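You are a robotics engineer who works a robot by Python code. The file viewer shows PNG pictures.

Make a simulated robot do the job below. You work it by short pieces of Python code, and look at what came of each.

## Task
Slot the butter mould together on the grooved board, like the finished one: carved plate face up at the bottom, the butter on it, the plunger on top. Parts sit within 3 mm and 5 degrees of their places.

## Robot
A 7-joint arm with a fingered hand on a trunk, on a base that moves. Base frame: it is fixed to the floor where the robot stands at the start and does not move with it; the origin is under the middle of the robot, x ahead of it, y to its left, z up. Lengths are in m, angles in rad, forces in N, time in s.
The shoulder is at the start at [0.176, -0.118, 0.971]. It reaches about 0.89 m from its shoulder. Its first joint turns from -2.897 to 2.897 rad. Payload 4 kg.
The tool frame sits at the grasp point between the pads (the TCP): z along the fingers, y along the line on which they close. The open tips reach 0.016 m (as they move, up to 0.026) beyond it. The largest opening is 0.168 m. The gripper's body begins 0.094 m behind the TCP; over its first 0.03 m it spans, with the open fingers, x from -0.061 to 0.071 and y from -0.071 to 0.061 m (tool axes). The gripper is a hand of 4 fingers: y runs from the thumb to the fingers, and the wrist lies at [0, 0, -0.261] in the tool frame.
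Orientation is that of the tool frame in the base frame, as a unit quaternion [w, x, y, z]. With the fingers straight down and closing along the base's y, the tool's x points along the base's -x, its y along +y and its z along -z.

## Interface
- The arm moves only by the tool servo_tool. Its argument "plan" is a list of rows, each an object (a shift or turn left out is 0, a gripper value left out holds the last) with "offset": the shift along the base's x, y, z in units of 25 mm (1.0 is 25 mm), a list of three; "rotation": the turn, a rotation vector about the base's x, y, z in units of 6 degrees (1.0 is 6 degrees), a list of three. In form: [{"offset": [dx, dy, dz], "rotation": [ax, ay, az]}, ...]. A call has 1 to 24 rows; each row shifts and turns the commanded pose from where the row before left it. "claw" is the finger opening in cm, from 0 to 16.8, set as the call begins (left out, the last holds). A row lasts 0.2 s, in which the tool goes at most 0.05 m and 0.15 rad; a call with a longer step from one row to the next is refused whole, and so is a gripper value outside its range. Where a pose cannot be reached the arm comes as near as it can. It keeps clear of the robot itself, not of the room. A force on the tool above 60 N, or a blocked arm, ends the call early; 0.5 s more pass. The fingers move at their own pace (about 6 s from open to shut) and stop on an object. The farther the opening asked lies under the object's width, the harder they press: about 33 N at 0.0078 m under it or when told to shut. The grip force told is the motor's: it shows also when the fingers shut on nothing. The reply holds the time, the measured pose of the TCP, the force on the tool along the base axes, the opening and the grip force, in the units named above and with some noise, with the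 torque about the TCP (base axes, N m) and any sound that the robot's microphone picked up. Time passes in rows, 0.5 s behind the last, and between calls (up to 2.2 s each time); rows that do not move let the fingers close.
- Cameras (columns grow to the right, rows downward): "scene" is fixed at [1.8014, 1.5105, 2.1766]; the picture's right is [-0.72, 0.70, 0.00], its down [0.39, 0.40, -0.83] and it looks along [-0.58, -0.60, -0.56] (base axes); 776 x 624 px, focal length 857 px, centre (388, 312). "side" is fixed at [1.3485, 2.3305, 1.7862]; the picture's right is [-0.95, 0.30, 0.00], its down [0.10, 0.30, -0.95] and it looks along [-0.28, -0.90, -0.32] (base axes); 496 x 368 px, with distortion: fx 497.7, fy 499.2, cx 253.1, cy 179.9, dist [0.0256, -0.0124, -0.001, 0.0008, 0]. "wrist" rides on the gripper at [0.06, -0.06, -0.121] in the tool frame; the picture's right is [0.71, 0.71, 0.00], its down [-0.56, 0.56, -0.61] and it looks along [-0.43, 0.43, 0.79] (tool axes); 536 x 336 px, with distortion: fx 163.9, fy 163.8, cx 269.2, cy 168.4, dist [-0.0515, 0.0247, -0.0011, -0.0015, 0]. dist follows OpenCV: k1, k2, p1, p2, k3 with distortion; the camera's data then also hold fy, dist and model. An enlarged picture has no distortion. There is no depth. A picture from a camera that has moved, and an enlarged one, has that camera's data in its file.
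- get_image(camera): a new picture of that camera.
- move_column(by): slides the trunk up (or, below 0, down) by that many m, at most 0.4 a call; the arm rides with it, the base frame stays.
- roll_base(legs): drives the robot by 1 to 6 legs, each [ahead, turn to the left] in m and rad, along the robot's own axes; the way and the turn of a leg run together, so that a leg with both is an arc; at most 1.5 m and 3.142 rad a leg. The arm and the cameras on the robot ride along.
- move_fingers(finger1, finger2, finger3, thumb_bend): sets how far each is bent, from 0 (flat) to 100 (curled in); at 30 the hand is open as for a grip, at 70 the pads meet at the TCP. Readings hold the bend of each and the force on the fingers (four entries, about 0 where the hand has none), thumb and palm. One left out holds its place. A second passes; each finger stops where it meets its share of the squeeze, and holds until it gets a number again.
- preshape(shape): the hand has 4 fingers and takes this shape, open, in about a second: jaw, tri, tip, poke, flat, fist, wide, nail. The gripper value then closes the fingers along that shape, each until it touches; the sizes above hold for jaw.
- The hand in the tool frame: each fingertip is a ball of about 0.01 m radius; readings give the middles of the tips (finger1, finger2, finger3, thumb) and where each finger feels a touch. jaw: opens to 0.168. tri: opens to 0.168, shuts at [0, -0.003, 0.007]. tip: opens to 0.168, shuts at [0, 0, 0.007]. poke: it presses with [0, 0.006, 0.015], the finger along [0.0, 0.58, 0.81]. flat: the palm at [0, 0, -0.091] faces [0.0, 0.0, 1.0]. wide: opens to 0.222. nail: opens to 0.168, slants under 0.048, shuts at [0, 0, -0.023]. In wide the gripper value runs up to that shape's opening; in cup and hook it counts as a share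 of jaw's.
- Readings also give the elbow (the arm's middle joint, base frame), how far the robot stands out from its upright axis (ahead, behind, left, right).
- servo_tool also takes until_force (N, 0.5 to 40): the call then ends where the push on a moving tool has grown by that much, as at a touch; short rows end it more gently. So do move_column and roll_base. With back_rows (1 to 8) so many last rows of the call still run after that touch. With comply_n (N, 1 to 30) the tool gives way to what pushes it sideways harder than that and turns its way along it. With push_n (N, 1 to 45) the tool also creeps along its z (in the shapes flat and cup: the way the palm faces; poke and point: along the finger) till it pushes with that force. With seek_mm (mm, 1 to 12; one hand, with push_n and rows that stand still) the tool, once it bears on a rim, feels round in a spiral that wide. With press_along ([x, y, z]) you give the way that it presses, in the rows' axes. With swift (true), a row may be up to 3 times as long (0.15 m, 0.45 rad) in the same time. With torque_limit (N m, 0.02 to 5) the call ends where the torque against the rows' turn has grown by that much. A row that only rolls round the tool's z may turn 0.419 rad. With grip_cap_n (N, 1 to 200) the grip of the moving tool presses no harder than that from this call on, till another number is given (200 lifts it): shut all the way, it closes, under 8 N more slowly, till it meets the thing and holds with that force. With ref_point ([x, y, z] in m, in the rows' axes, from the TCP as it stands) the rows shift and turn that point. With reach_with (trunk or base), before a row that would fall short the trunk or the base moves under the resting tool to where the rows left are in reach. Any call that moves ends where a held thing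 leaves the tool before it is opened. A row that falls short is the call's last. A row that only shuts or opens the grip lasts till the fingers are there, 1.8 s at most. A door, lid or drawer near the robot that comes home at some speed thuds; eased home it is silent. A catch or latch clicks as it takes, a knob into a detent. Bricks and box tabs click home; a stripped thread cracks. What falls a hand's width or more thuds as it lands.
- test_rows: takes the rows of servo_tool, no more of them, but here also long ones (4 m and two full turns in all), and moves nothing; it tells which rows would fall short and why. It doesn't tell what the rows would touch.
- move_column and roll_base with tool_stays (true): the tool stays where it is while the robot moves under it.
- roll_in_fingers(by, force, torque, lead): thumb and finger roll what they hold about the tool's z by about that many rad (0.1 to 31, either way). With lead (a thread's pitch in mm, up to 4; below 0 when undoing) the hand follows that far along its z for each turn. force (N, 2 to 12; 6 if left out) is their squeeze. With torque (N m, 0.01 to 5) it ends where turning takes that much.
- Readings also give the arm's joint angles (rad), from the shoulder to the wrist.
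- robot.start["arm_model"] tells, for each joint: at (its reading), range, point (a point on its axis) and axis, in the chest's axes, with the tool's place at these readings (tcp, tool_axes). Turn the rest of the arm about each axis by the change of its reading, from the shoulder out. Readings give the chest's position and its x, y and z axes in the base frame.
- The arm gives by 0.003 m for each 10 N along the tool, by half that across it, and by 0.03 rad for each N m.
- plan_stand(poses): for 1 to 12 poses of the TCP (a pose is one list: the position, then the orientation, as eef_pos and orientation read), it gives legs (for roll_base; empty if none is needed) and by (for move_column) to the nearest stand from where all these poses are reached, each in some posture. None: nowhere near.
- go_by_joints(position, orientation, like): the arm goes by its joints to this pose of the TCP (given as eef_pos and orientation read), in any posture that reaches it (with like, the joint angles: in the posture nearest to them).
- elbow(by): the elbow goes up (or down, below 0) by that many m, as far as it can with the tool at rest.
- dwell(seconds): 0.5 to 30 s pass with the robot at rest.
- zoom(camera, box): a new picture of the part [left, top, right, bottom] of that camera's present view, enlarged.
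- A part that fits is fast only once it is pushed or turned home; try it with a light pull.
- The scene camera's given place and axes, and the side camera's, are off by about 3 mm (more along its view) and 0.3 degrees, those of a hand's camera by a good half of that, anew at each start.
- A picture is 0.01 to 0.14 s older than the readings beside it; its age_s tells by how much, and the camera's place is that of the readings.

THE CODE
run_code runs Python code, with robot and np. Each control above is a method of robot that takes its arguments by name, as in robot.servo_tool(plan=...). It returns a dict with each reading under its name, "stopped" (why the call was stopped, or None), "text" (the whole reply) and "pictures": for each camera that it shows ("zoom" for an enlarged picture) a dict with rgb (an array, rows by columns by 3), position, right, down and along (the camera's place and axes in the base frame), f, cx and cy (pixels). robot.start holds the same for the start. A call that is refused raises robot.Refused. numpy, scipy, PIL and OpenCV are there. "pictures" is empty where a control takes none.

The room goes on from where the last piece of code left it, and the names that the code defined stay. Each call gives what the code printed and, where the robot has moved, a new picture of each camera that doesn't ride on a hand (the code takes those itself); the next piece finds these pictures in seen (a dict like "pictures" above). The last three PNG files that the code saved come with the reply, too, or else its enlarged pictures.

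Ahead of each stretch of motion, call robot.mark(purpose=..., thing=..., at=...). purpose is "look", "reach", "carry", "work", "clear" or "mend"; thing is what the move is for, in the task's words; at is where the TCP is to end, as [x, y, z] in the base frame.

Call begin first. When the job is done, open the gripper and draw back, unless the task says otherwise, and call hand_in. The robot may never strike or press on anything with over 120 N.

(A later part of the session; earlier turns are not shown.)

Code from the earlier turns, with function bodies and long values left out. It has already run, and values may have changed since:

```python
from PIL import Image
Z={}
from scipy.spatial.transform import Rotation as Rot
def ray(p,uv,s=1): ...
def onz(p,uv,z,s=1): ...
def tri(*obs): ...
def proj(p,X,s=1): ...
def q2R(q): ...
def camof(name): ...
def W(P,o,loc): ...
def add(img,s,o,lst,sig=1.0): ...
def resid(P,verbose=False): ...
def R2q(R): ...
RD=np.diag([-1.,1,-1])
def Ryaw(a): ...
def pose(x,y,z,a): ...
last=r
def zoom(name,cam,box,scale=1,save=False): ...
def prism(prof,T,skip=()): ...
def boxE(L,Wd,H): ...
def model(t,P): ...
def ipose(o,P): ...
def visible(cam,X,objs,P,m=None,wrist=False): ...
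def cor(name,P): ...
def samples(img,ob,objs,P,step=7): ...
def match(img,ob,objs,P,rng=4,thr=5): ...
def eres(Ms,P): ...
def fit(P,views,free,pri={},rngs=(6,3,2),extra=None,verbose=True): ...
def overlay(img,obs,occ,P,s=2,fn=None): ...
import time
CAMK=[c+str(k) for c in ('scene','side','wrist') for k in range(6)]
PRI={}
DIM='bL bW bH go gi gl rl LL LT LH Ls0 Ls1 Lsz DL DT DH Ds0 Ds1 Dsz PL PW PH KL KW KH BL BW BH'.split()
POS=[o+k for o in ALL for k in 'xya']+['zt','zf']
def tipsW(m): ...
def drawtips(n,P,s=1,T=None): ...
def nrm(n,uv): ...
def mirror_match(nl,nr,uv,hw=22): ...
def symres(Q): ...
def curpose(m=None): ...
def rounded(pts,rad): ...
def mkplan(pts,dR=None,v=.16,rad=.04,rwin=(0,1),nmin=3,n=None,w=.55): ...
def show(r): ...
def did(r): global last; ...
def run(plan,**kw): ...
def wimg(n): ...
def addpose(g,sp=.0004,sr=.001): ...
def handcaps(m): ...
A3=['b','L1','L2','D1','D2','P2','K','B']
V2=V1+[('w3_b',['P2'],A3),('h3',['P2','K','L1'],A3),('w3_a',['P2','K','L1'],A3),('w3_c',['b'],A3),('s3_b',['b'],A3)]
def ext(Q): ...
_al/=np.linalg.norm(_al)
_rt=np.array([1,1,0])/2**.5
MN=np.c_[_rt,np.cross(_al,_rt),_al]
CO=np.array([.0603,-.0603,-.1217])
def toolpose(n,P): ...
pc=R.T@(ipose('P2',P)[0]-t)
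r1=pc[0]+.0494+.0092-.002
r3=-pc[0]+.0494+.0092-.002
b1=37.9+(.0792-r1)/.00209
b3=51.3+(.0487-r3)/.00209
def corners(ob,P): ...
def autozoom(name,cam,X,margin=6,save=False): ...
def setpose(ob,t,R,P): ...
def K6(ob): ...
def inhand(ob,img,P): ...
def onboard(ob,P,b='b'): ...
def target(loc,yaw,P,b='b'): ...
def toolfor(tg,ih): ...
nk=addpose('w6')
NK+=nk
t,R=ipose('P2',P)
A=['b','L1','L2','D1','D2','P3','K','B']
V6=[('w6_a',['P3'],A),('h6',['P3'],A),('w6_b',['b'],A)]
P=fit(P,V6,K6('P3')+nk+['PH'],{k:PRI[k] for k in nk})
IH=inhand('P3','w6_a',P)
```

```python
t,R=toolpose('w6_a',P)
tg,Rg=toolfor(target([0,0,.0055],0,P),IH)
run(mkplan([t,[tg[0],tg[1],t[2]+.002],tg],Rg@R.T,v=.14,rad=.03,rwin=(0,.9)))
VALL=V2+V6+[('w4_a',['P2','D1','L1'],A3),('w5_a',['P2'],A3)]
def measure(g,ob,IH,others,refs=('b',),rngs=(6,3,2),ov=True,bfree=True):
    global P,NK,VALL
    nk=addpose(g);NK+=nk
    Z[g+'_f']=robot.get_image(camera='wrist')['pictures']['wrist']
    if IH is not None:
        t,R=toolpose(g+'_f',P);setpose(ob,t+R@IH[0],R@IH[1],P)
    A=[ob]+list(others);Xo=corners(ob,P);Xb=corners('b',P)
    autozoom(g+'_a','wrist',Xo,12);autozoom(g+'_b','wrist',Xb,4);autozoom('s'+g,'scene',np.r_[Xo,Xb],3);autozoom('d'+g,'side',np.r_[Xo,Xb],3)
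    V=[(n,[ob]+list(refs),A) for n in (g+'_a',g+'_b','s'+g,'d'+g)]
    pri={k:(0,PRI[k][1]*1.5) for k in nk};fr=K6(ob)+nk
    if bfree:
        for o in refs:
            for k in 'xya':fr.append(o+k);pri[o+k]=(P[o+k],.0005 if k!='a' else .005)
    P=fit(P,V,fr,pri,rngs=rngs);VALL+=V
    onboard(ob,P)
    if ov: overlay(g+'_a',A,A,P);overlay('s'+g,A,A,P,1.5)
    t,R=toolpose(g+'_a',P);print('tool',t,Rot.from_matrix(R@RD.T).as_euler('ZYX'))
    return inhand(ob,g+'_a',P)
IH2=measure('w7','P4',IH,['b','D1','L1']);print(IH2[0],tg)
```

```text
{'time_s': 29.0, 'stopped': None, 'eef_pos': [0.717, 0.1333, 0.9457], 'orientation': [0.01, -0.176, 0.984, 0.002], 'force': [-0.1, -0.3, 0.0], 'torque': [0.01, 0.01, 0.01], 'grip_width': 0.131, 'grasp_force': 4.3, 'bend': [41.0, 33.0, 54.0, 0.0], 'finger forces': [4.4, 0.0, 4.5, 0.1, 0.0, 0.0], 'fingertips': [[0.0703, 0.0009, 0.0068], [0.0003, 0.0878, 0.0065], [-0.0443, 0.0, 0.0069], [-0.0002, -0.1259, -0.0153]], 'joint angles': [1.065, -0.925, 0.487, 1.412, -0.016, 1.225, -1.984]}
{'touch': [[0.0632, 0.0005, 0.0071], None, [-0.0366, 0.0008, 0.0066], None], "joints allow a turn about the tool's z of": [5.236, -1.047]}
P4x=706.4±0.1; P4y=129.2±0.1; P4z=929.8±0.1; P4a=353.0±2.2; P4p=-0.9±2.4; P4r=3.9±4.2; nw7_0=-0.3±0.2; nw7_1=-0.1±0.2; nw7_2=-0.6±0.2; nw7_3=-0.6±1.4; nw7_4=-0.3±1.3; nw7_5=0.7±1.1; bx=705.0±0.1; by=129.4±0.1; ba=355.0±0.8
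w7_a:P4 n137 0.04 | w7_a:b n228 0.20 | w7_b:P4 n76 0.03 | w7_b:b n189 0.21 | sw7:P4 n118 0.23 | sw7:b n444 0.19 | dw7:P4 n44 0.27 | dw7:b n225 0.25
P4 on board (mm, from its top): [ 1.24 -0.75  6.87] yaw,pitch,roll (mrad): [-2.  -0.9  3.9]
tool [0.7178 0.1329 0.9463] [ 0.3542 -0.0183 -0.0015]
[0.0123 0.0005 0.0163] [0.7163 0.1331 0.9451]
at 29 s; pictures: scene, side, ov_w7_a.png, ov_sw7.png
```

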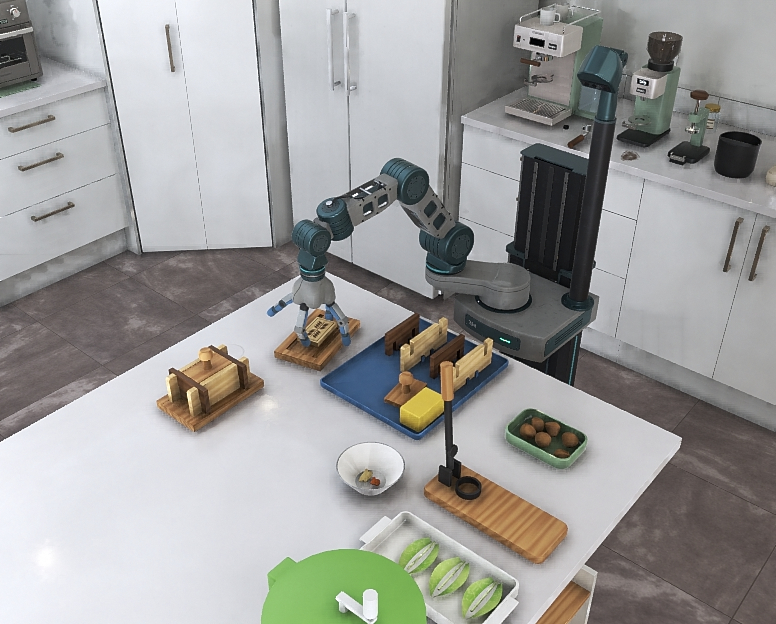

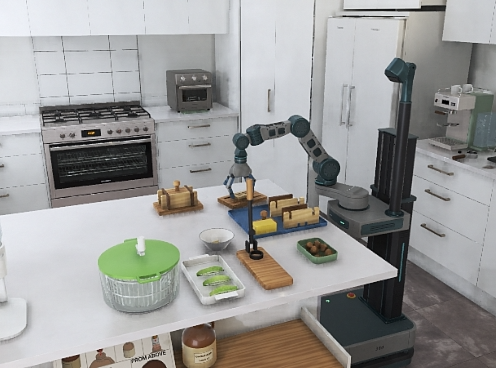

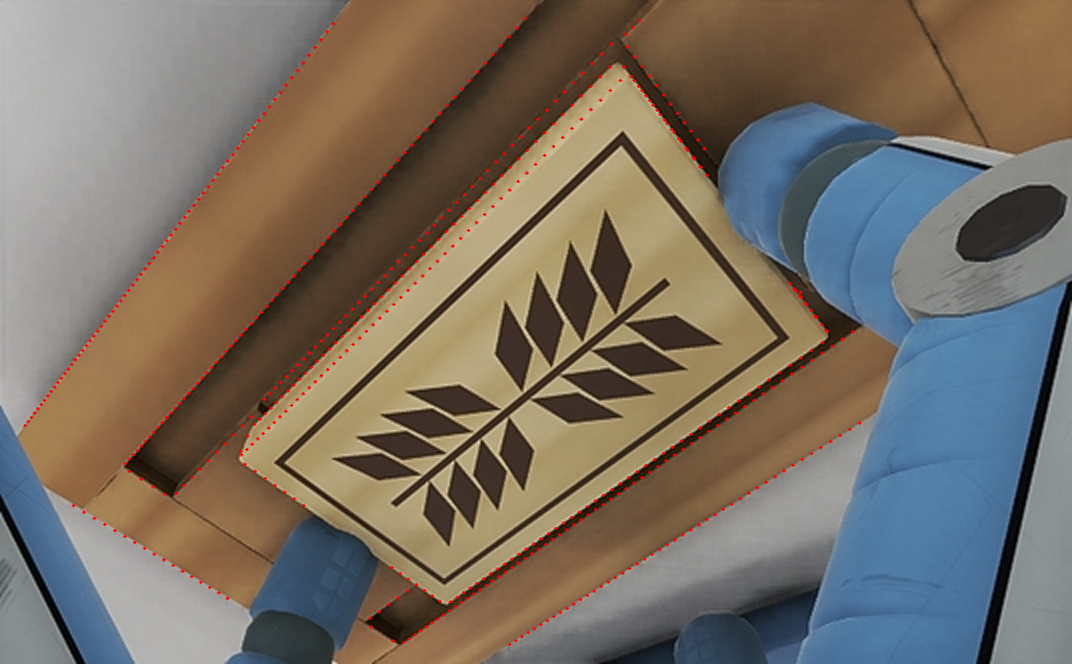

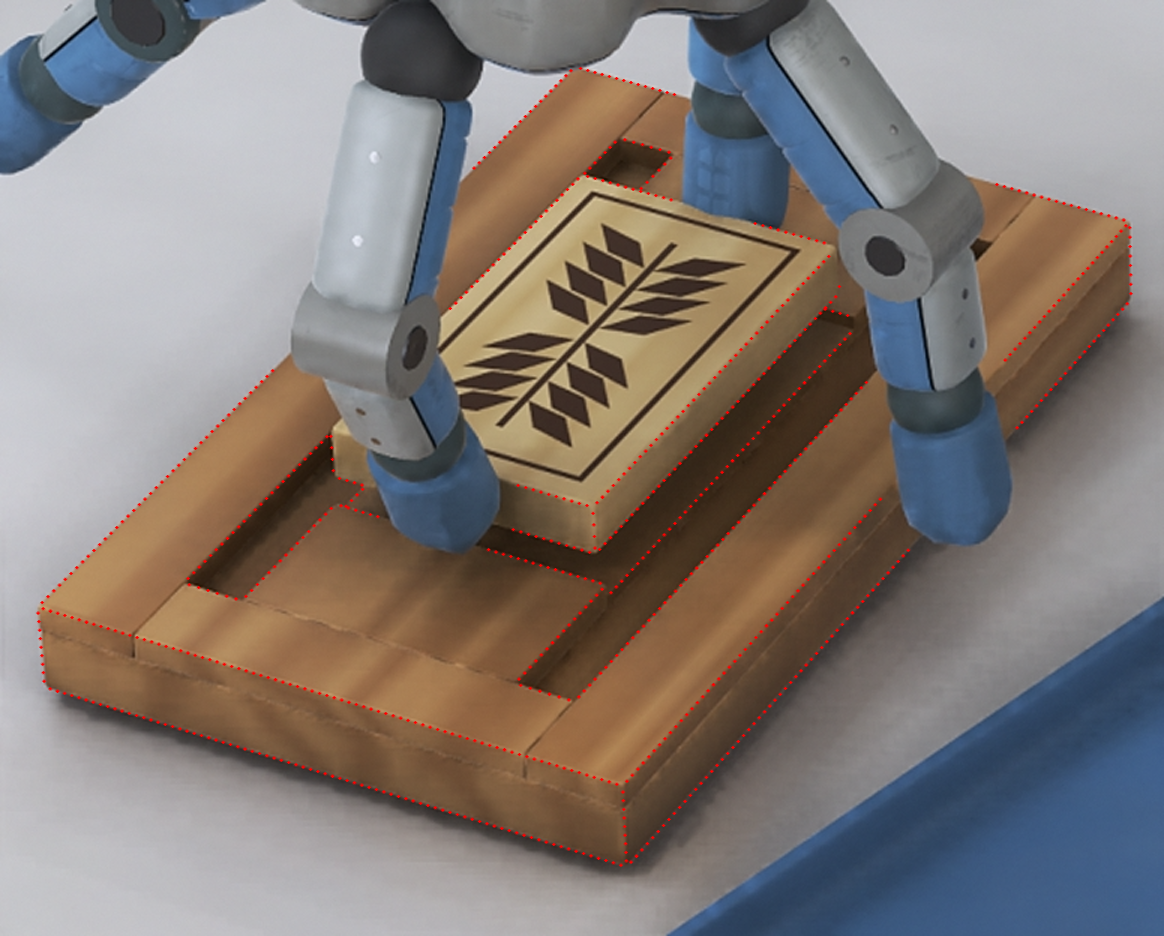

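```python
def rows(d,rv=None,n=1):
    return [dict(offset=(np.array(d)/n/.025).tolist(),rotation=((np.zeros(3) if rv is None else np.array(rv))/n/np.radians(6)).tolist())]*n
def delta(g,IH,loc,yaw=0):
    t,R=toolpose(g+'_a',P);tg,Rg=toolfor(target(loc,yaw,P),IH)
    return tg-t,Rot.from_matrix(Rg@R.T).as_rotvec()
d,rv=delta('w7',IH2,[0,0,.004]);print(d,rv)
run(rows(d,rv,1)+rows([0,0,-.0033],None,3),until_force=2.5)
IH3=measure('w8','P5',IH2,['b','D1','L1'],ov=False)
```

```text
[-0.0014  0.0004 -0.0029] [-0.004  -0.0005  0.002 ]
{'time_s': 30.5, 'stopped': "stopped in row 4: the force on the tool changed by as much as was asked; the commanded pose now lies on the row's line, as far along as the tool got", 'eef_pos': [0.7151, 0.1337, 0.9406], 'orientation': [0.009, -0.179, 0.984, -0.002], 'force': [0.4, 0.0, 1.0], 'torque': [0.0, 0.1, -0.01], 'grip_width': 0.131, 'grasp_force': 3.7, 'bend': [41.0, 33.0, 54.0, 0.0], 'finger forces': [4.5, 0.0, 3.2, 0.0, 0.0, 0.0], 'fingertips': [[0.0703, 0.0009, 0.0068], [0.0003, 0.0878, 0.0065], [-0.0443, 0.0, 0.0069], [-0.0002, -0.1259, -0.0153]], 'joint angles': [1.07, -0.935, 0.489, 1.429, -0.003, 1.204, -1.997]}
{'touch': [[0.0657, 0.0019, 0.0095], None, [-0.0362, 0.0003, 0.0071], None], "joints allow a turn about the tool's z of": [5.236, -1.047], 'stopped in row 4': "the force on the tool changed by as much as was asked; the commanded pose now lies on the row's line, as far along as the tool got"}
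P5x=705.1±0.1; P5y=129.2±0.1; P5z=924.0±0.1; P5a=358.5±2.0; P5p=-1.9±2.3; P5r=-0.7±3.8; nw8_0=0.5±0.3; nw8_1=-1.2±0.2; nw8_2=0.6±0.2; nw8_3=-0.4±1.4; nw8_4=-0.4±1.3; nw8_5=-0.2±1.1; bx=705.0±0.1; by=129.4±0.1; ba=355.3±0.8
w8_a:P5 n142 0.21 | w8_a:b n229 0.23 | w8_b:P5 n84 0.04 | w8_b:b n193 0.20 | sw8:P5 n123 0.10 | sw8:b n437 0.23 | dw8:P5 n38 0.23 | dw8:b n230 0.23
P5 on board (mm, from its top): [ 0.04 -0.26  1.13] yaw,pitch,roll (mrad): [ 3.2 -1.9 -0.7]
tool [0.7162 0.133  0.9407] [ 0.3594 -0.0197 -0.0066]
at 30 s; pictures: scene, side, 103_zoom.png, 105_zoom.png, 107_zoom.png
```

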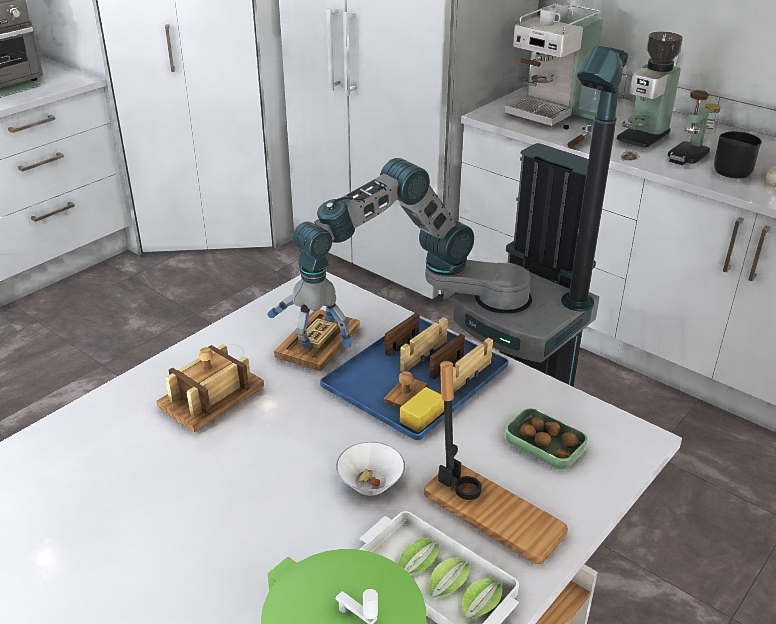

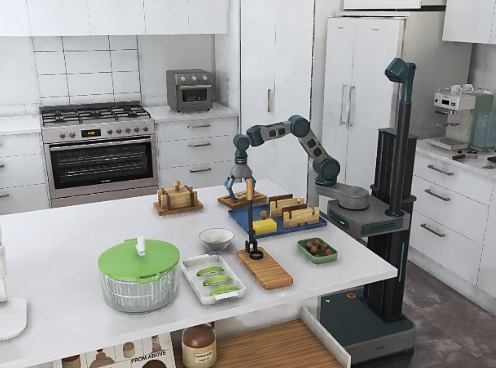

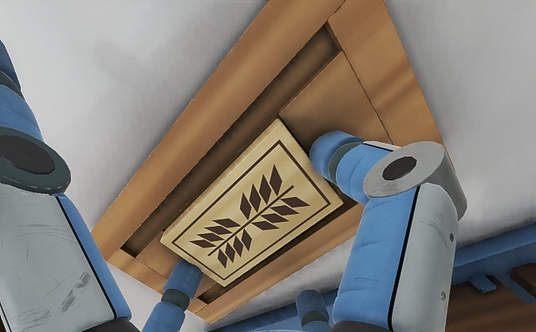

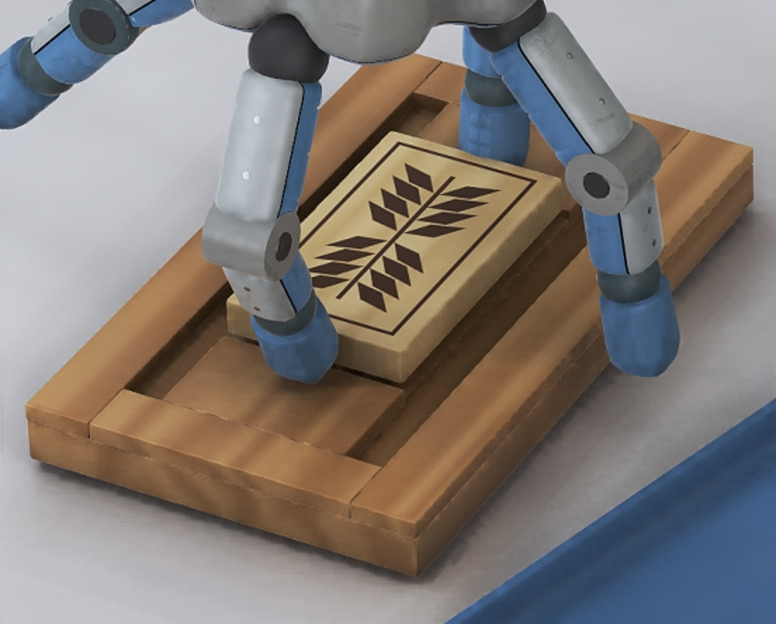

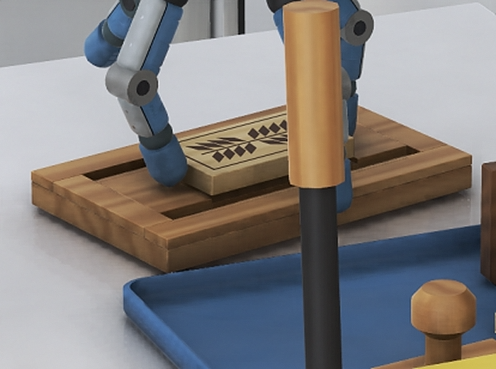

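```python
robot.mark(purpose='clear',thing='carved plate',at=[.716,.133,.941])
did(robot.move_fingers(finger1=39.2,finger3=51.6))
t,R=target([0,0,-.0023],0,P);setpose('Pf',t,R,P)
measure('w9','Pf',None,['b','D1','L1'])
```

```text
{'time_s': 31.4, 'stopped': None, 'eef_pos': [0.7152, 0.1337, 0.9405], 'orientation': [0.01, -0.178, 0.984, -0.002], 'force': [-0.7, 0.7, -0.9], 'torque': [0.0, 0.01, -0.02], 'grip_width': 0.1337, 'grasp_force': 0.1, 'bend': [39.0, 33.0, 51.0, 0.0], 'finger forces': [0.0, 0.1, 0.0, 0.1, 0.0, 0.0], 'fingertips': [[0.0758, 0.0002, 0.007], [0.0003, 0.0878, 0.0065], [-0.0498, 0.0001, 0.0066], [-0.0002, -0.1259, -0.0153]], 'joint angles': [1.072, -0.937, 0.487, 1.433, -0.005, 1.201, -1.995]}
{'mean force': [-0.11, -0.03, 0.56]}
Pfx=705.9±0.1; Pfy=129.7±0.1; Pfz=922.0±0.1; Pfa=358.9±2.0; Pfp=-30.7±2.3; Pfr=0.3±3.9; nw9_0=0.3±0.2; nw9_1=0.2±0.2; nw9_2=0.2±0.2; nw9_3=0.2±1.3; nw9_4=-0.5±1.3; nw9_5=-0.1±1.1; bx=705.0±0.1; by=129.4±0.1; ba=355.4±0.8
w9_a:Pf n141 0.06 | w9_a:b n244 0.20 | w9_b:Pf n83 0.03 | w9_b:b n205 0.18 | sw9:Pf n128 0.17 | sw9:b n434 0.23 | dw9:Pf n43 0.25 | dw9:b n235 0.24
Pf on board (mm, from its top): [ 1.   -0.06 -0.88] yaw,pitch,roll (mrad): [  3.5 -30.7   0.3]
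tool [0.7162 0.1329 0.9405] [ 0.3598 -0.0219 -0.0067]
at 31 s; pictures: scene, side, ov_w9_a.png, ov_sw9.png
```

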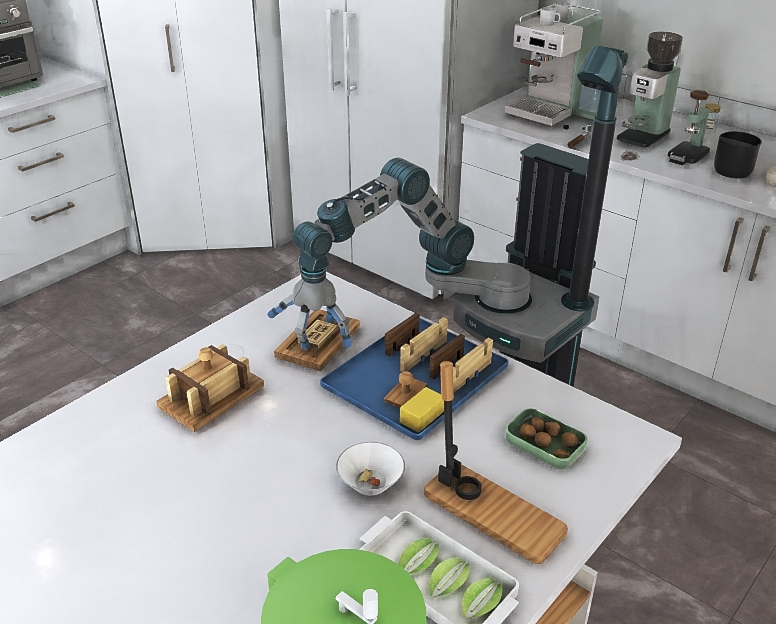

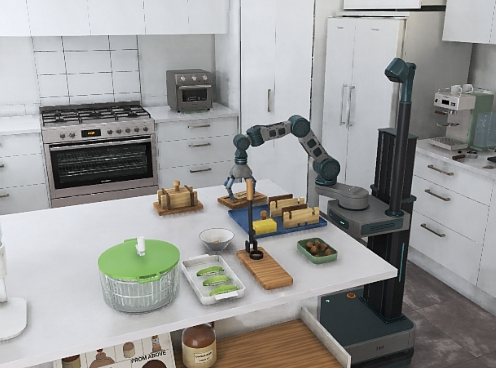

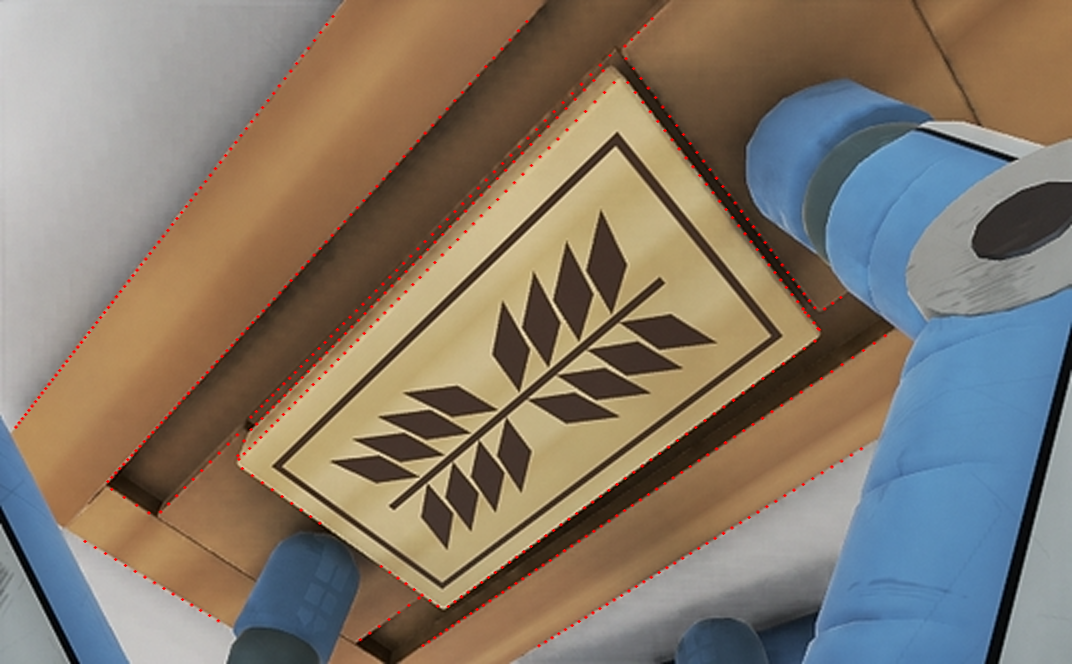

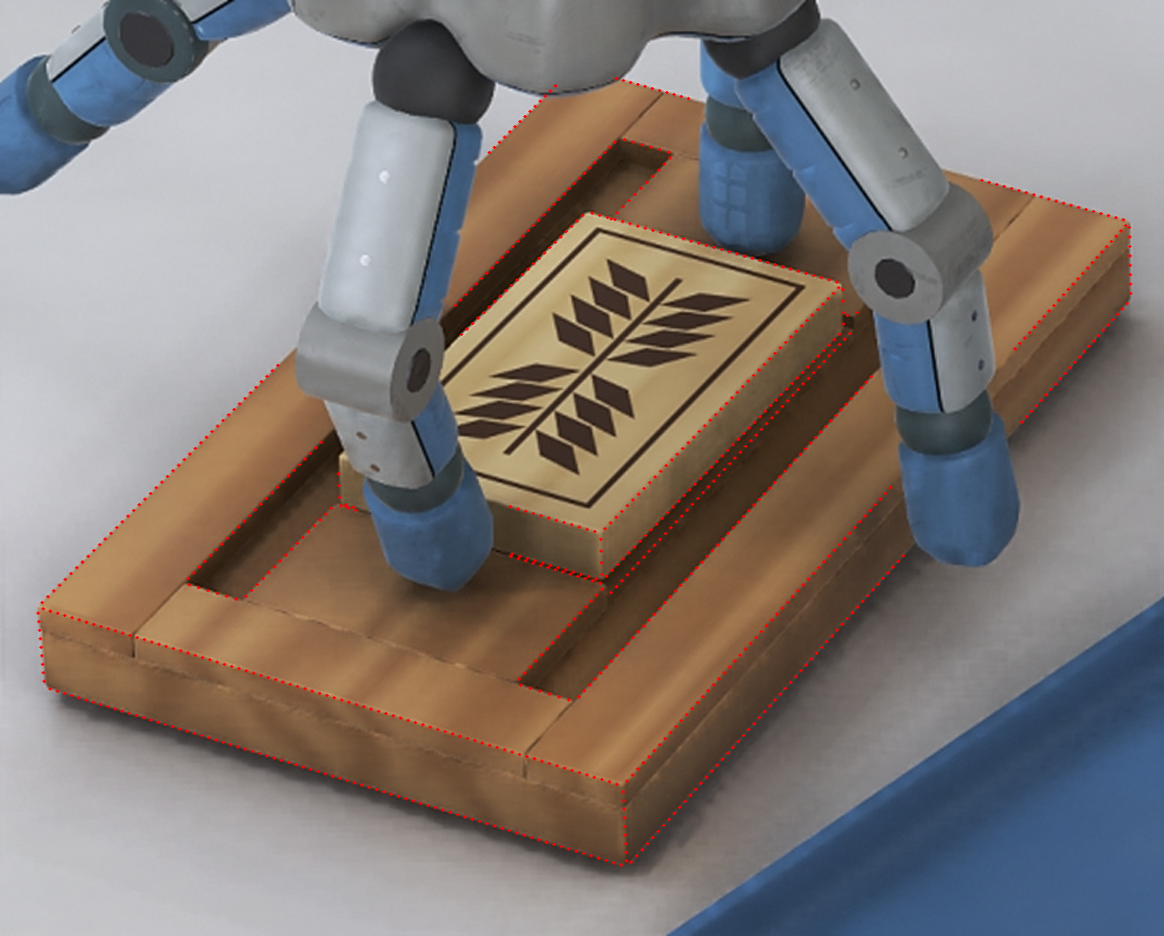

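```python
robot.mark(purpose='work',thing='carved plate',at=[.716,.133,.941])
did(robot.move_fingers(finger3=53.4))
t,R=target([0,0,-.0023],0,P);setpose('Pg',t,R,P)
measure('w10','Pg',None,['b','D1','L1'])
```

```text
{'time_s': 32.3, 'stopped': None, 'eef_pos': [0.7153, 0.1338, 0.9405], 'orientation': [0.011, -0.178, 0.984, -0.002], 'force': [-0.1, 0.5, 0.5], 'torque': [-0.01, -0.02, 0.0], 'grip_width': 0.1336, 'grasp_force': 0.1, 'bend': [39.0, 33.0, 53.0, 0.0], 'finger forces': [0.0, 0.0, 0.3, 0.1, 0.1, 0.0], 'fingertips': [[0.0758, 0.0002, 0.007], [0.0003, 0.0878, 0.0065], [-0.0455, -0.0002, 0.0071], [-0.0002, -0.1259, -0.0153]], 'joint angles': [1.072, -0.937, 0.487, 1.433, -0.005, 1.201, -1.995]}
{'mean force': [0.03, -0.23, -0.25]}
Pgx=705.9±0.1; Pgy=129.7±0.1; Pgz=922.0±0.1; Pga=359.2±2.0; Pgp=-30.5±2.4; Pgr=0.6±4.0; nw10_0=0.3±0.2; nw10_1=0.2±0.2; nw10_2=0.2±0.2; nw10_3=0.2±1.3; nw10_4=-0.4±1.3; nw10_5=-0.0±1.1; bx=705.0±0.1; by=129.4±0.1; ba=355.4±0.8
w10_a:Pg n139 0.08 | w10_a:b n243 0.23 | w10_b:Pg n81 0.03 | w10_b:b n206 0.18 | sw10:Pg n130 0.18 | sw10:b n433 0.24 | dw10:Pg n41 0.26 | dw10:b n235 0.25
Pg on board (mm, from its top): [ 1.01 -0.05 -0.89] yaw,pitch,roll (mrad): [  3.8 -30.5   0.6]
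tool [0.7163 0.133  0.9406] [ 0.3601 -0.022  -0.0067]
at 32 s; pictures: scene, side, ov_w10_a.png, ov_sw10.png
```

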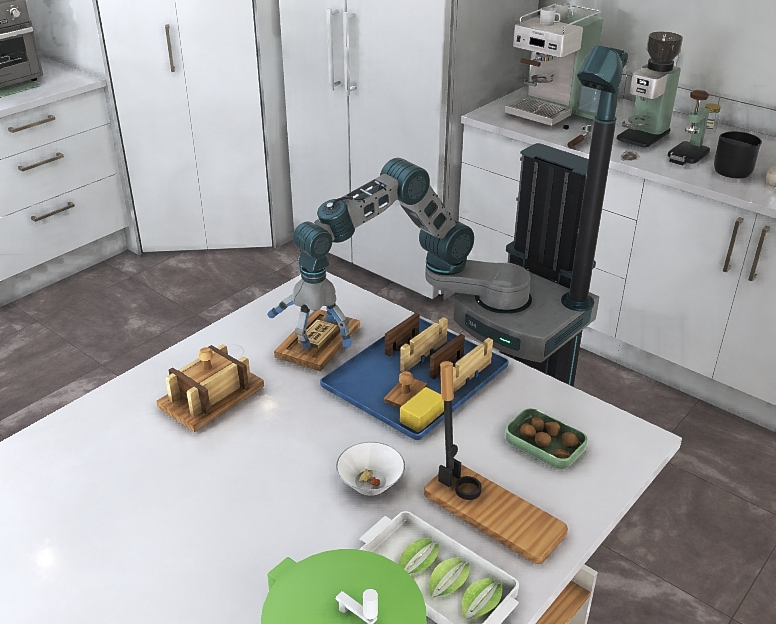

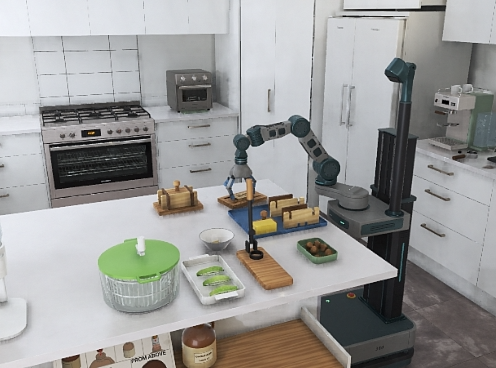

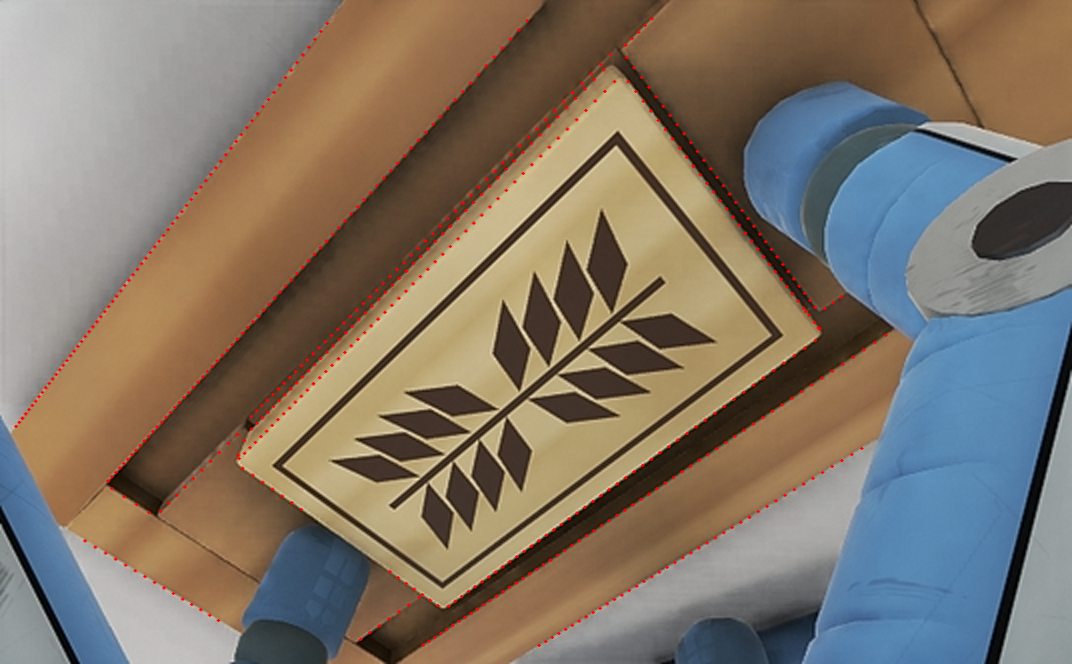

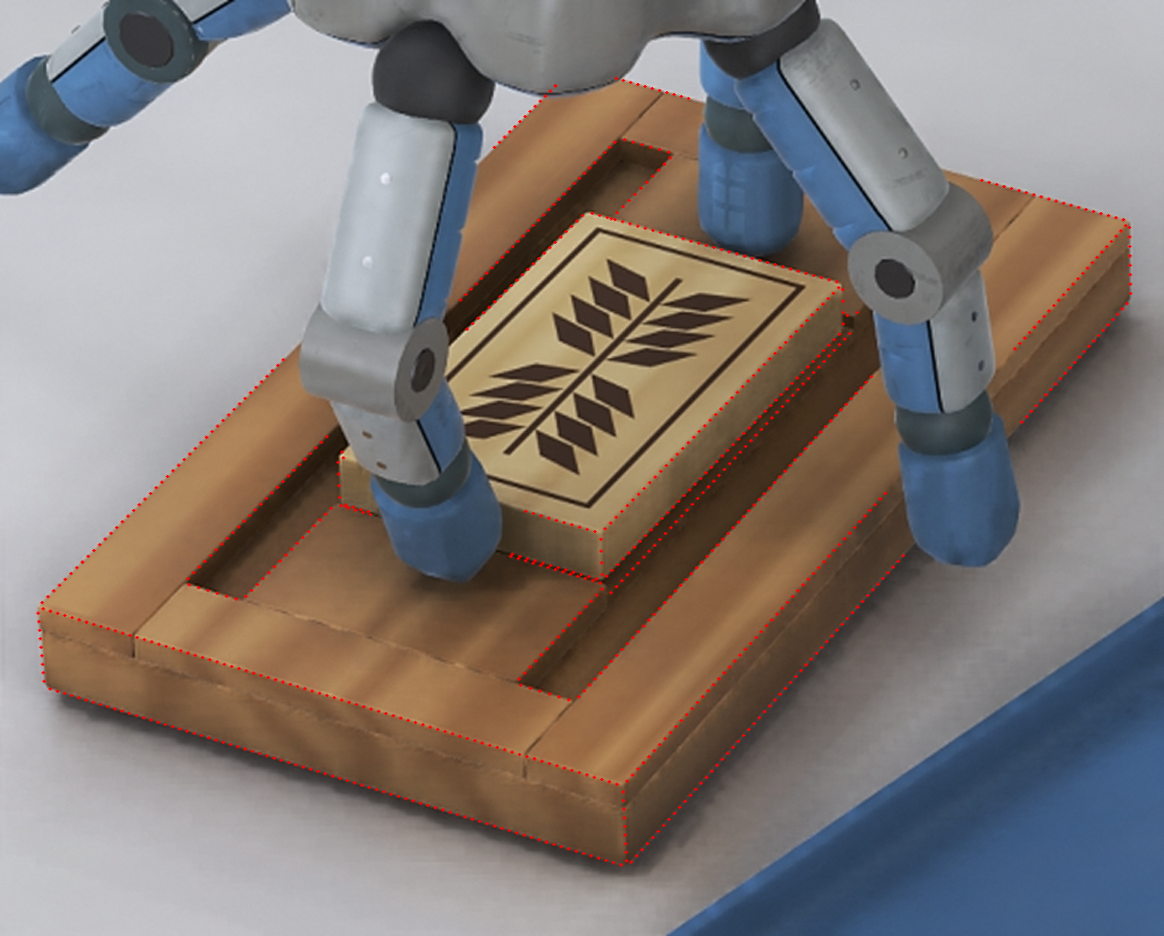

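```python
did(robot.move_fingers(finger3=54.05))
t,R=target([0,0,-.0023],0,P);setpose('Ph',t,R,P)
measure('w11','Ph',None,['b','D1','L1'])
```

```text
{'time_s': 33.4, 'stopped': None, 'eef_pos': [0.7156, 0.1339, 0.9405], 'orientation': [0.011, -0.178, 0.984, -0.002], 'force': [0.5, 0.1, 1.4], 'torque': [-0.01, -0.01, 0.01], 'grip_width': 0.1336, 'grasp_force': 0.1, 'bend': [39.0, 33.0, 54.0, 0.0], 'finger forces': [0.1, 0.0, 1.1, 0.0, 0.1, 0.1], 'fingertips': [[0.0758, 0.0002, 0.007], [0.0003, 0.0878, 0.0065], [-0.0425, -0.0005, 0.006], [-0.0002, -0.1259, -0.0153]], 'joint angles': [1.07, -0.937, 0.487, 1.433, -0.005, 1.201, -1.995]}
{'mean force': [0.39, 0.0, 0.3], 'touch': [None, None, [-0.0342, 0.0002, 0.0091], None]}
Phx=704.2±0.1; Phy=128.9±0.1; Phz=920.5±0.1; Pha=354.5±2.0; Php=-0.5±2.6; Phr=0.5±3.9; nw11_0=0.3±0.2; nw11_1=0.1±0.2; nw11_2=0.2±0.2; nw11_3=0.3±1.3; nw11_4=-0.5±1.3; nw11_5=-0.1±1.1; bx=705.0±0.1; by=129.4±0.1; ba=355.4±0.8
w11_a:Ph n160 0.23 | w11_a:b n226 0.26 | w11_b:Ph n94 0.03 | w11_b:b n226 0.24 | sw11:Ph n120 0.17 | sw11:b n443 0.24 | dw11:Ph n40 0.24 | dw11:b n227 0.23
Ph on board (mm, from its top): [-0.91 -0.24 -2.4 ] yaw,pitch,roll (mrad): [-0.8 -0.5  0.5]
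tool [0.7165 0.133  0.9406] [ 0.3601 -0.0226 -0.0068]
at 33 s; pictures: scene, side, ov_w11_a.png, ov_sw11.png
```

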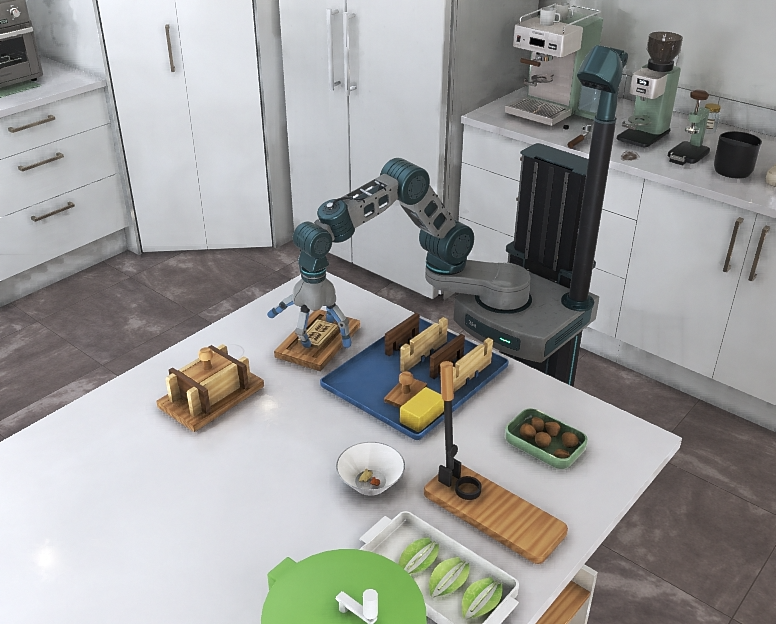

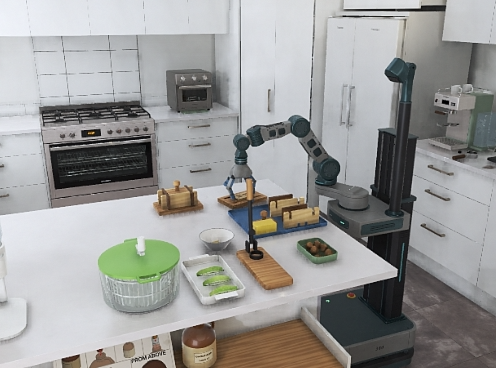

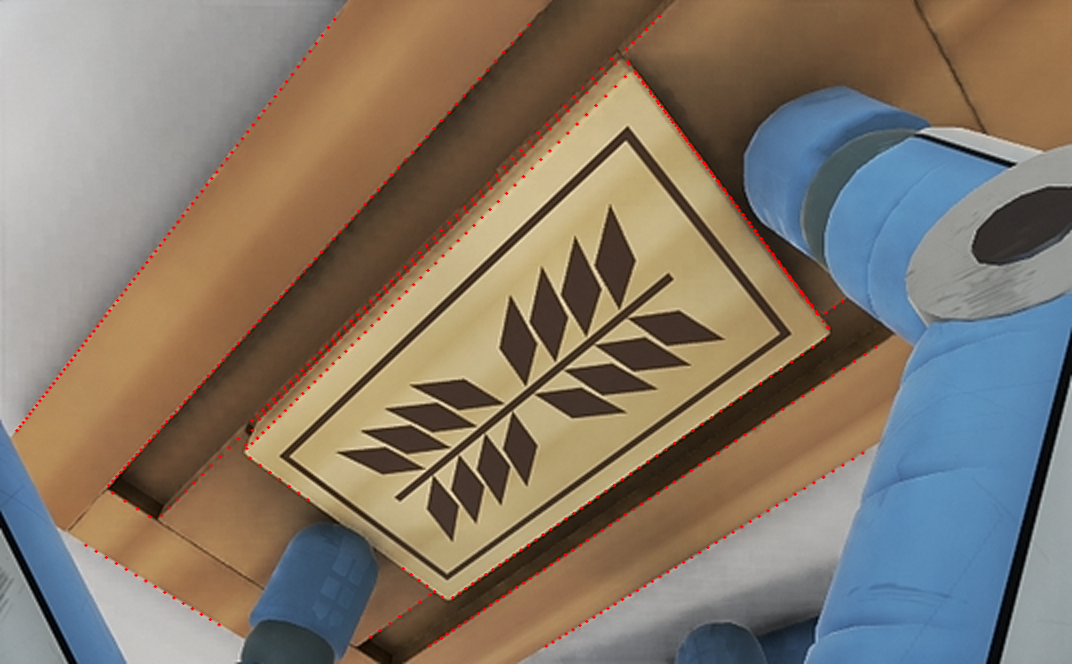

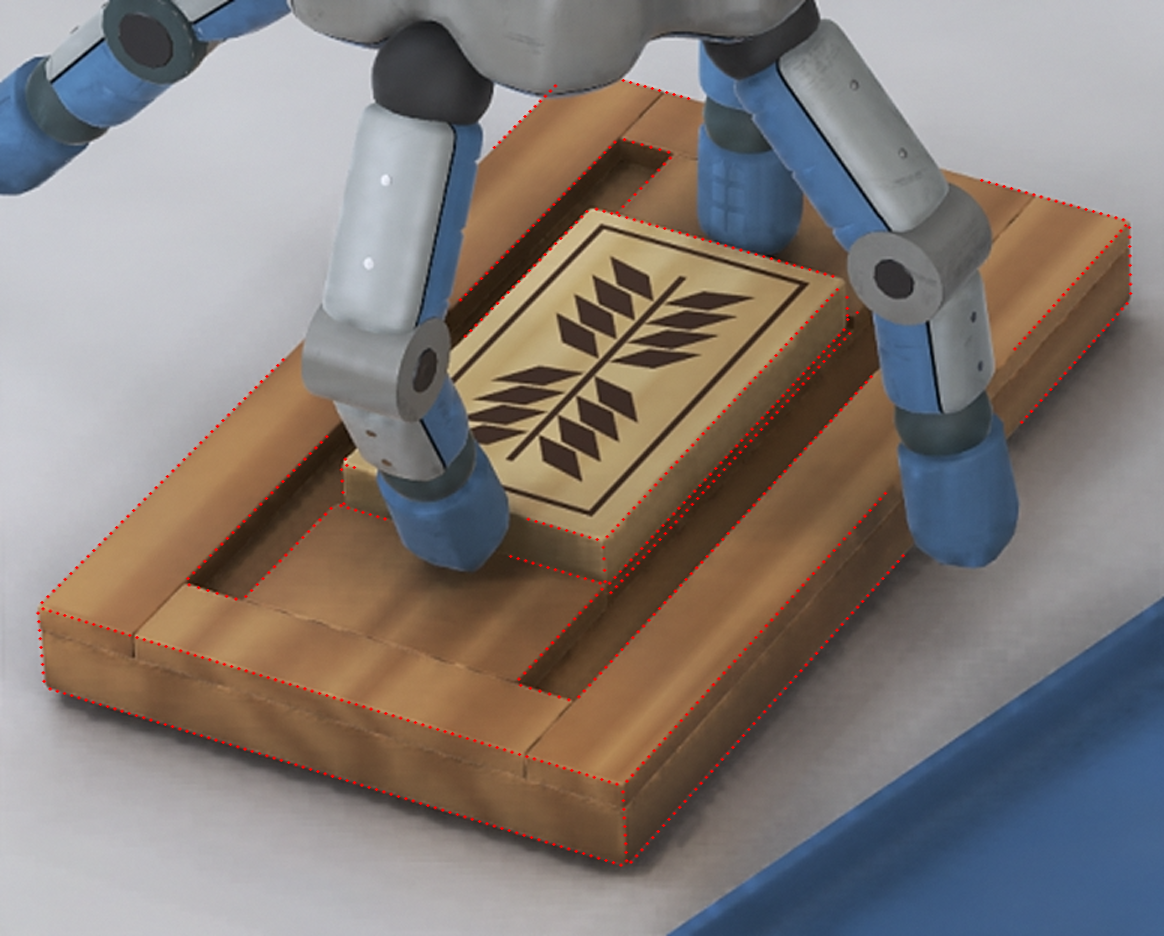

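```python
t,R=toolpose('w11_a',P);ex=ipose('b',P)[1][:,0]
up=t+ex*.002+[0,0,.045]
robot.mark(purpose='clear',thing='carved plate',at=up.tolist())
run(rows(ex*.0025+[0,0,.001])+mkplan([t+ex*.0025+[0,0,.001],up],v=.12))
gL=np.array([P['L1x'],P['L1y'],.9662]);Rg=Ryaw(P['L1a'])
robot.mark(purpose='reach',thing='first long wall',at=gL.tolist())
hv=gL+[0,0,.040]
run(mkplan([up,up+[-.01,.015,.045],hv+[0,0,.025],hv],Rg@R.T,rad=.035,n=22,rwin=(0,.9)),claw=2.6,grip_cap_n=16)
wimg('w12')
```

```text
{'time_s': 34.6, 'stopped': None, 'eef_pos': [0.7167, 0.1343, 0.9863], 'orientation': [0.011, -0.178, 0.984, -0.002], 'force': [0.4, 0.5, -0.7], 'torque': [0.01, 0.02, 0.01], 'grip_width': 0.1336, 'grasp_force': 0.1, 'bend': [39.0, 33.0, 54.0, 0.0], 'finger forces': [0.1, 0.0, 0.0, 0.1, 0.1, 0.1], 'fingertips': [[0.0758, 0.0002, 0.007], [0.0003, 0.0878, 0.0065], [-0.043, -0.0005, 0.0077], [-0.0002, -0.1259, -0.0153]], 'joint angles': [1.028, -0.883, 0.438, 1.347, -0.01, 1.335, -2.0]}
{"joints allow a turn about the tool's z of": [5.236, -2.269]}
{'time_s': 39.4, 'stopped': None, 'eef_pos': [0.5567, 0.3596, 1.0069], 'orientation': [-0.002, -0.051, 0.999, 0.001], 'force': [-0.4, 0.1, 1.2], 'torque': [0.01, 0.02, 0.04], 'grip_width': 0.026, 'grasp_force': 0.0, 'bend': [4.0, 64.0, 4.0, 64.0], 'finger forces': [0.1, 0.1, 0.1, 0.0, 0.0, 0.0], 'fingertips': [[0.1244, 0.0002, -0.013], [0.0002, 0.0218, 0.0063], [-0.1245, 0.0004, -0.0132], [-0.0007, -0.0222, 0.0074]], 'joint angles': [0.827, -1.354, -0.061, 1.918, -0.009, 1.288, -1.073]}
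{"joints allow a turn about the tool's z of": [4.014, -1.92]}
cam in tool [ 0.0596 -0.0602 -0.1221] [-0.4326  0.4338  0.7904] [0.7085 0.7057 0.0005]
at 39 s; pictures: scene, side, w12.png
```

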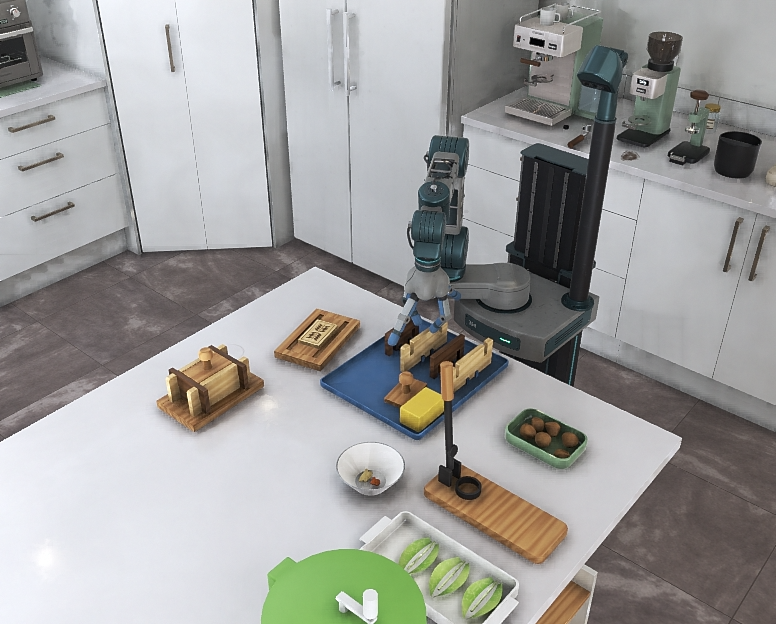

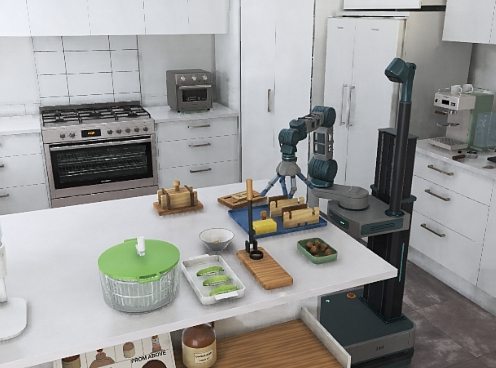

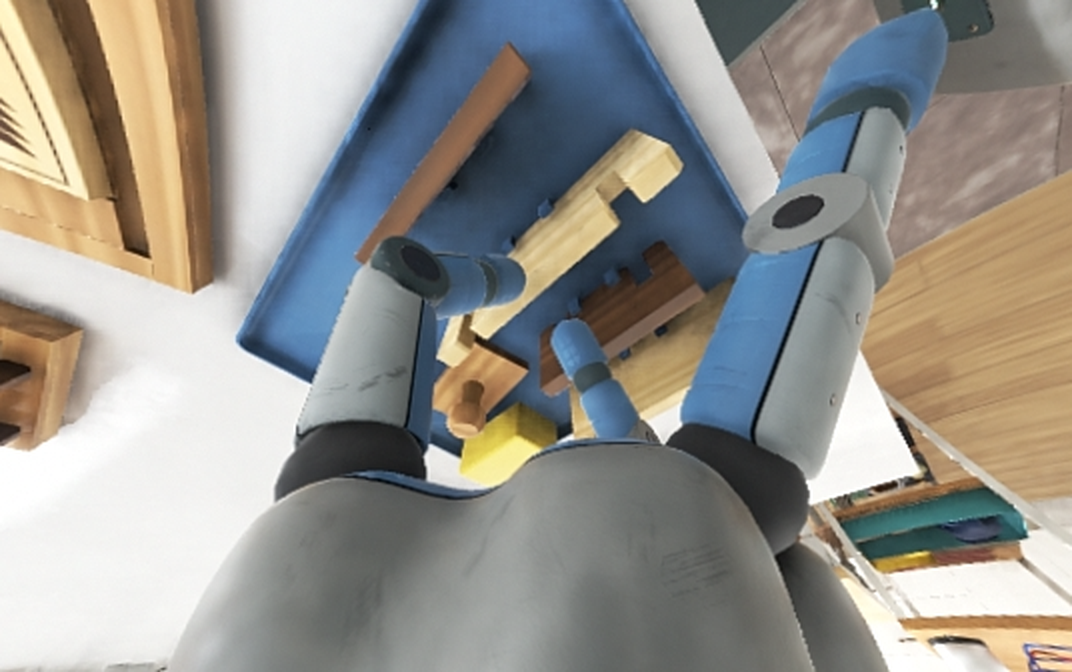

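```python
def look(g,obs,occ,glob=False,free=(),rngs=(5,3,2)):
    global P,NK,VALL
    nk=addpose(g);NK+=nk;V=[]
    for o,s in zip(obs,'abcd'):
        autozoom(g+'_'+s,'wrist',corners(o,P),10);V.append((g+'_'+s,obs,occ))
    autozoom('s'+g,'scene',np.r_[corners(obs[0],P),tipsW(last)[[1,3]]],8);V.append(('s'+g,obs,occ))
    VALL+=V
    P=fit(P,V,nk+list(free),{k:PRI[k] for k in nk},rngs=rngs)
    t,R=toolpose(g+'_a',P);print('tool',t,Rot.from_matrix(R@RD.T).as_euler('ZYX'),'eef',last['eef_pos'])
    return t,R
A=['b','L1','L2','D1','D2','K','B']
t,R=look('w12',['L1','D1','D2'],A)
for k in NK: PRI[k]=(0,.0005 if int(k[-1])<3 else .0007)
t0=time.time()
MOV=sum([K6(o) for o in ['P3','P4','P5','Pf','Pg','Ph']],[])+['P2x','P2y','P2a']
def ext(Q): return np.r_[np.tile(symres(Q),4),np.repeat((Q['zf']+Q['PH']-.9165)/.0007,36)/3]
P1=fit(P,VALL,CAMK+DIM+POS+NK+MOV,PRI,rngs=(2,),extra=ext,verbose=False)
print(time.time()-t0,'; '.join(f'{k}={P1[k]*1000:.1f}' for k in CAMK+DIM+POS))
print(toolpose('w12_a',P1)[0])
overlay('w12_a',A,A,P1)
t,R=toolpose('w12_a',P1);T=t+np.array(last['fingertips'])@R.T
Image.fromarray(drawtips('sw12',P1,1.5,T)).save('t1.png')
zoom('w12_t','wrist',[225,118,325,195]);Image.fromarray(drawtips('w12_t',P1,2,T)).save('t2.png')
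```

```text
nw12_0=0.6±0.2; nw12_1=-0.9±0.2; nw12_2=-0.1±0.2; nw12_3=-0.6±0.9; nw12_4=-0.5±1.0; nw12_5=-0.8±0.9
w12_a:L1 n124 0.24 | w12_a:D1 n56 0.16 | w12_a:D2 n67 0.23 | w12_b:L1 n78 0.08 | w12_b:D1 n74 0.05 | w12_b:D2 n11 0.10 | w12_c:L1 n71 0.21 | w12_c:D2 n101 0.28 | sw12:L1 n235 0.25 | sw12:D1 n94 0.35 | sw12:D2 n188 0.29
tool [0.5578 0.3587 1.0071] [0.1032 0.0041 0.0002] eef [0.5567, 0.3596, 1.0069]
9.100627899169922 scene0=1.1; scene1=-1.0; scene2=3.4; scene3=-3.2; scene4=-0.7; scene5=-4.5; side0=0.2; side1=-2.1; side2=-0.8; side3=-1.4; side4=4.9; side5=-0.2; wrist0=-0.5; wrist1=0.3; wrist2=-1.0; wrist3=-1.4; wrist4=0.7; wrist5=-1.0; bL=104.8; bW=64.9; bH=19.3; go=43.5; gi=30.5; gl=85.7; rl=50.3; LL=84.8; LT=5.9; LH=71.5; Ls0=49.8; Ls1=63.0; Lsz=38.7; DL=60.5; DT=6.0; DH=65.5; Ds0=30.5; Ds1=43.6; Dsz=33.5; PL=49.4; PW=29.4; PH=11.1; KL=49.3; KW=29.4; KH=11.2; BL=46.8; BW=26.9; BH=42.9; bx=704.1; by=128.1; ba=354.9; L1x=557.0; L1y=356.2; L1a=100.1; L2x=543.7; L2y=490.5; L2a=100.2; D1x=564.3; D1y=286.7; D1a=99.5; D2x=550.2; D2y=426.0; D2a=99.4; Px=706.5; Py=344.8; Pa=-12.5; Kx=694.9; Ky=430.5; Ka=257.0; Bx=723.5; By=511.2; Ba=120.7; zt=903.1; zf=905.1
[0.5578 0.3587 1.0071]
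at 39 s; pictures: ov_w12_a.png, t1.png, t2.png
```

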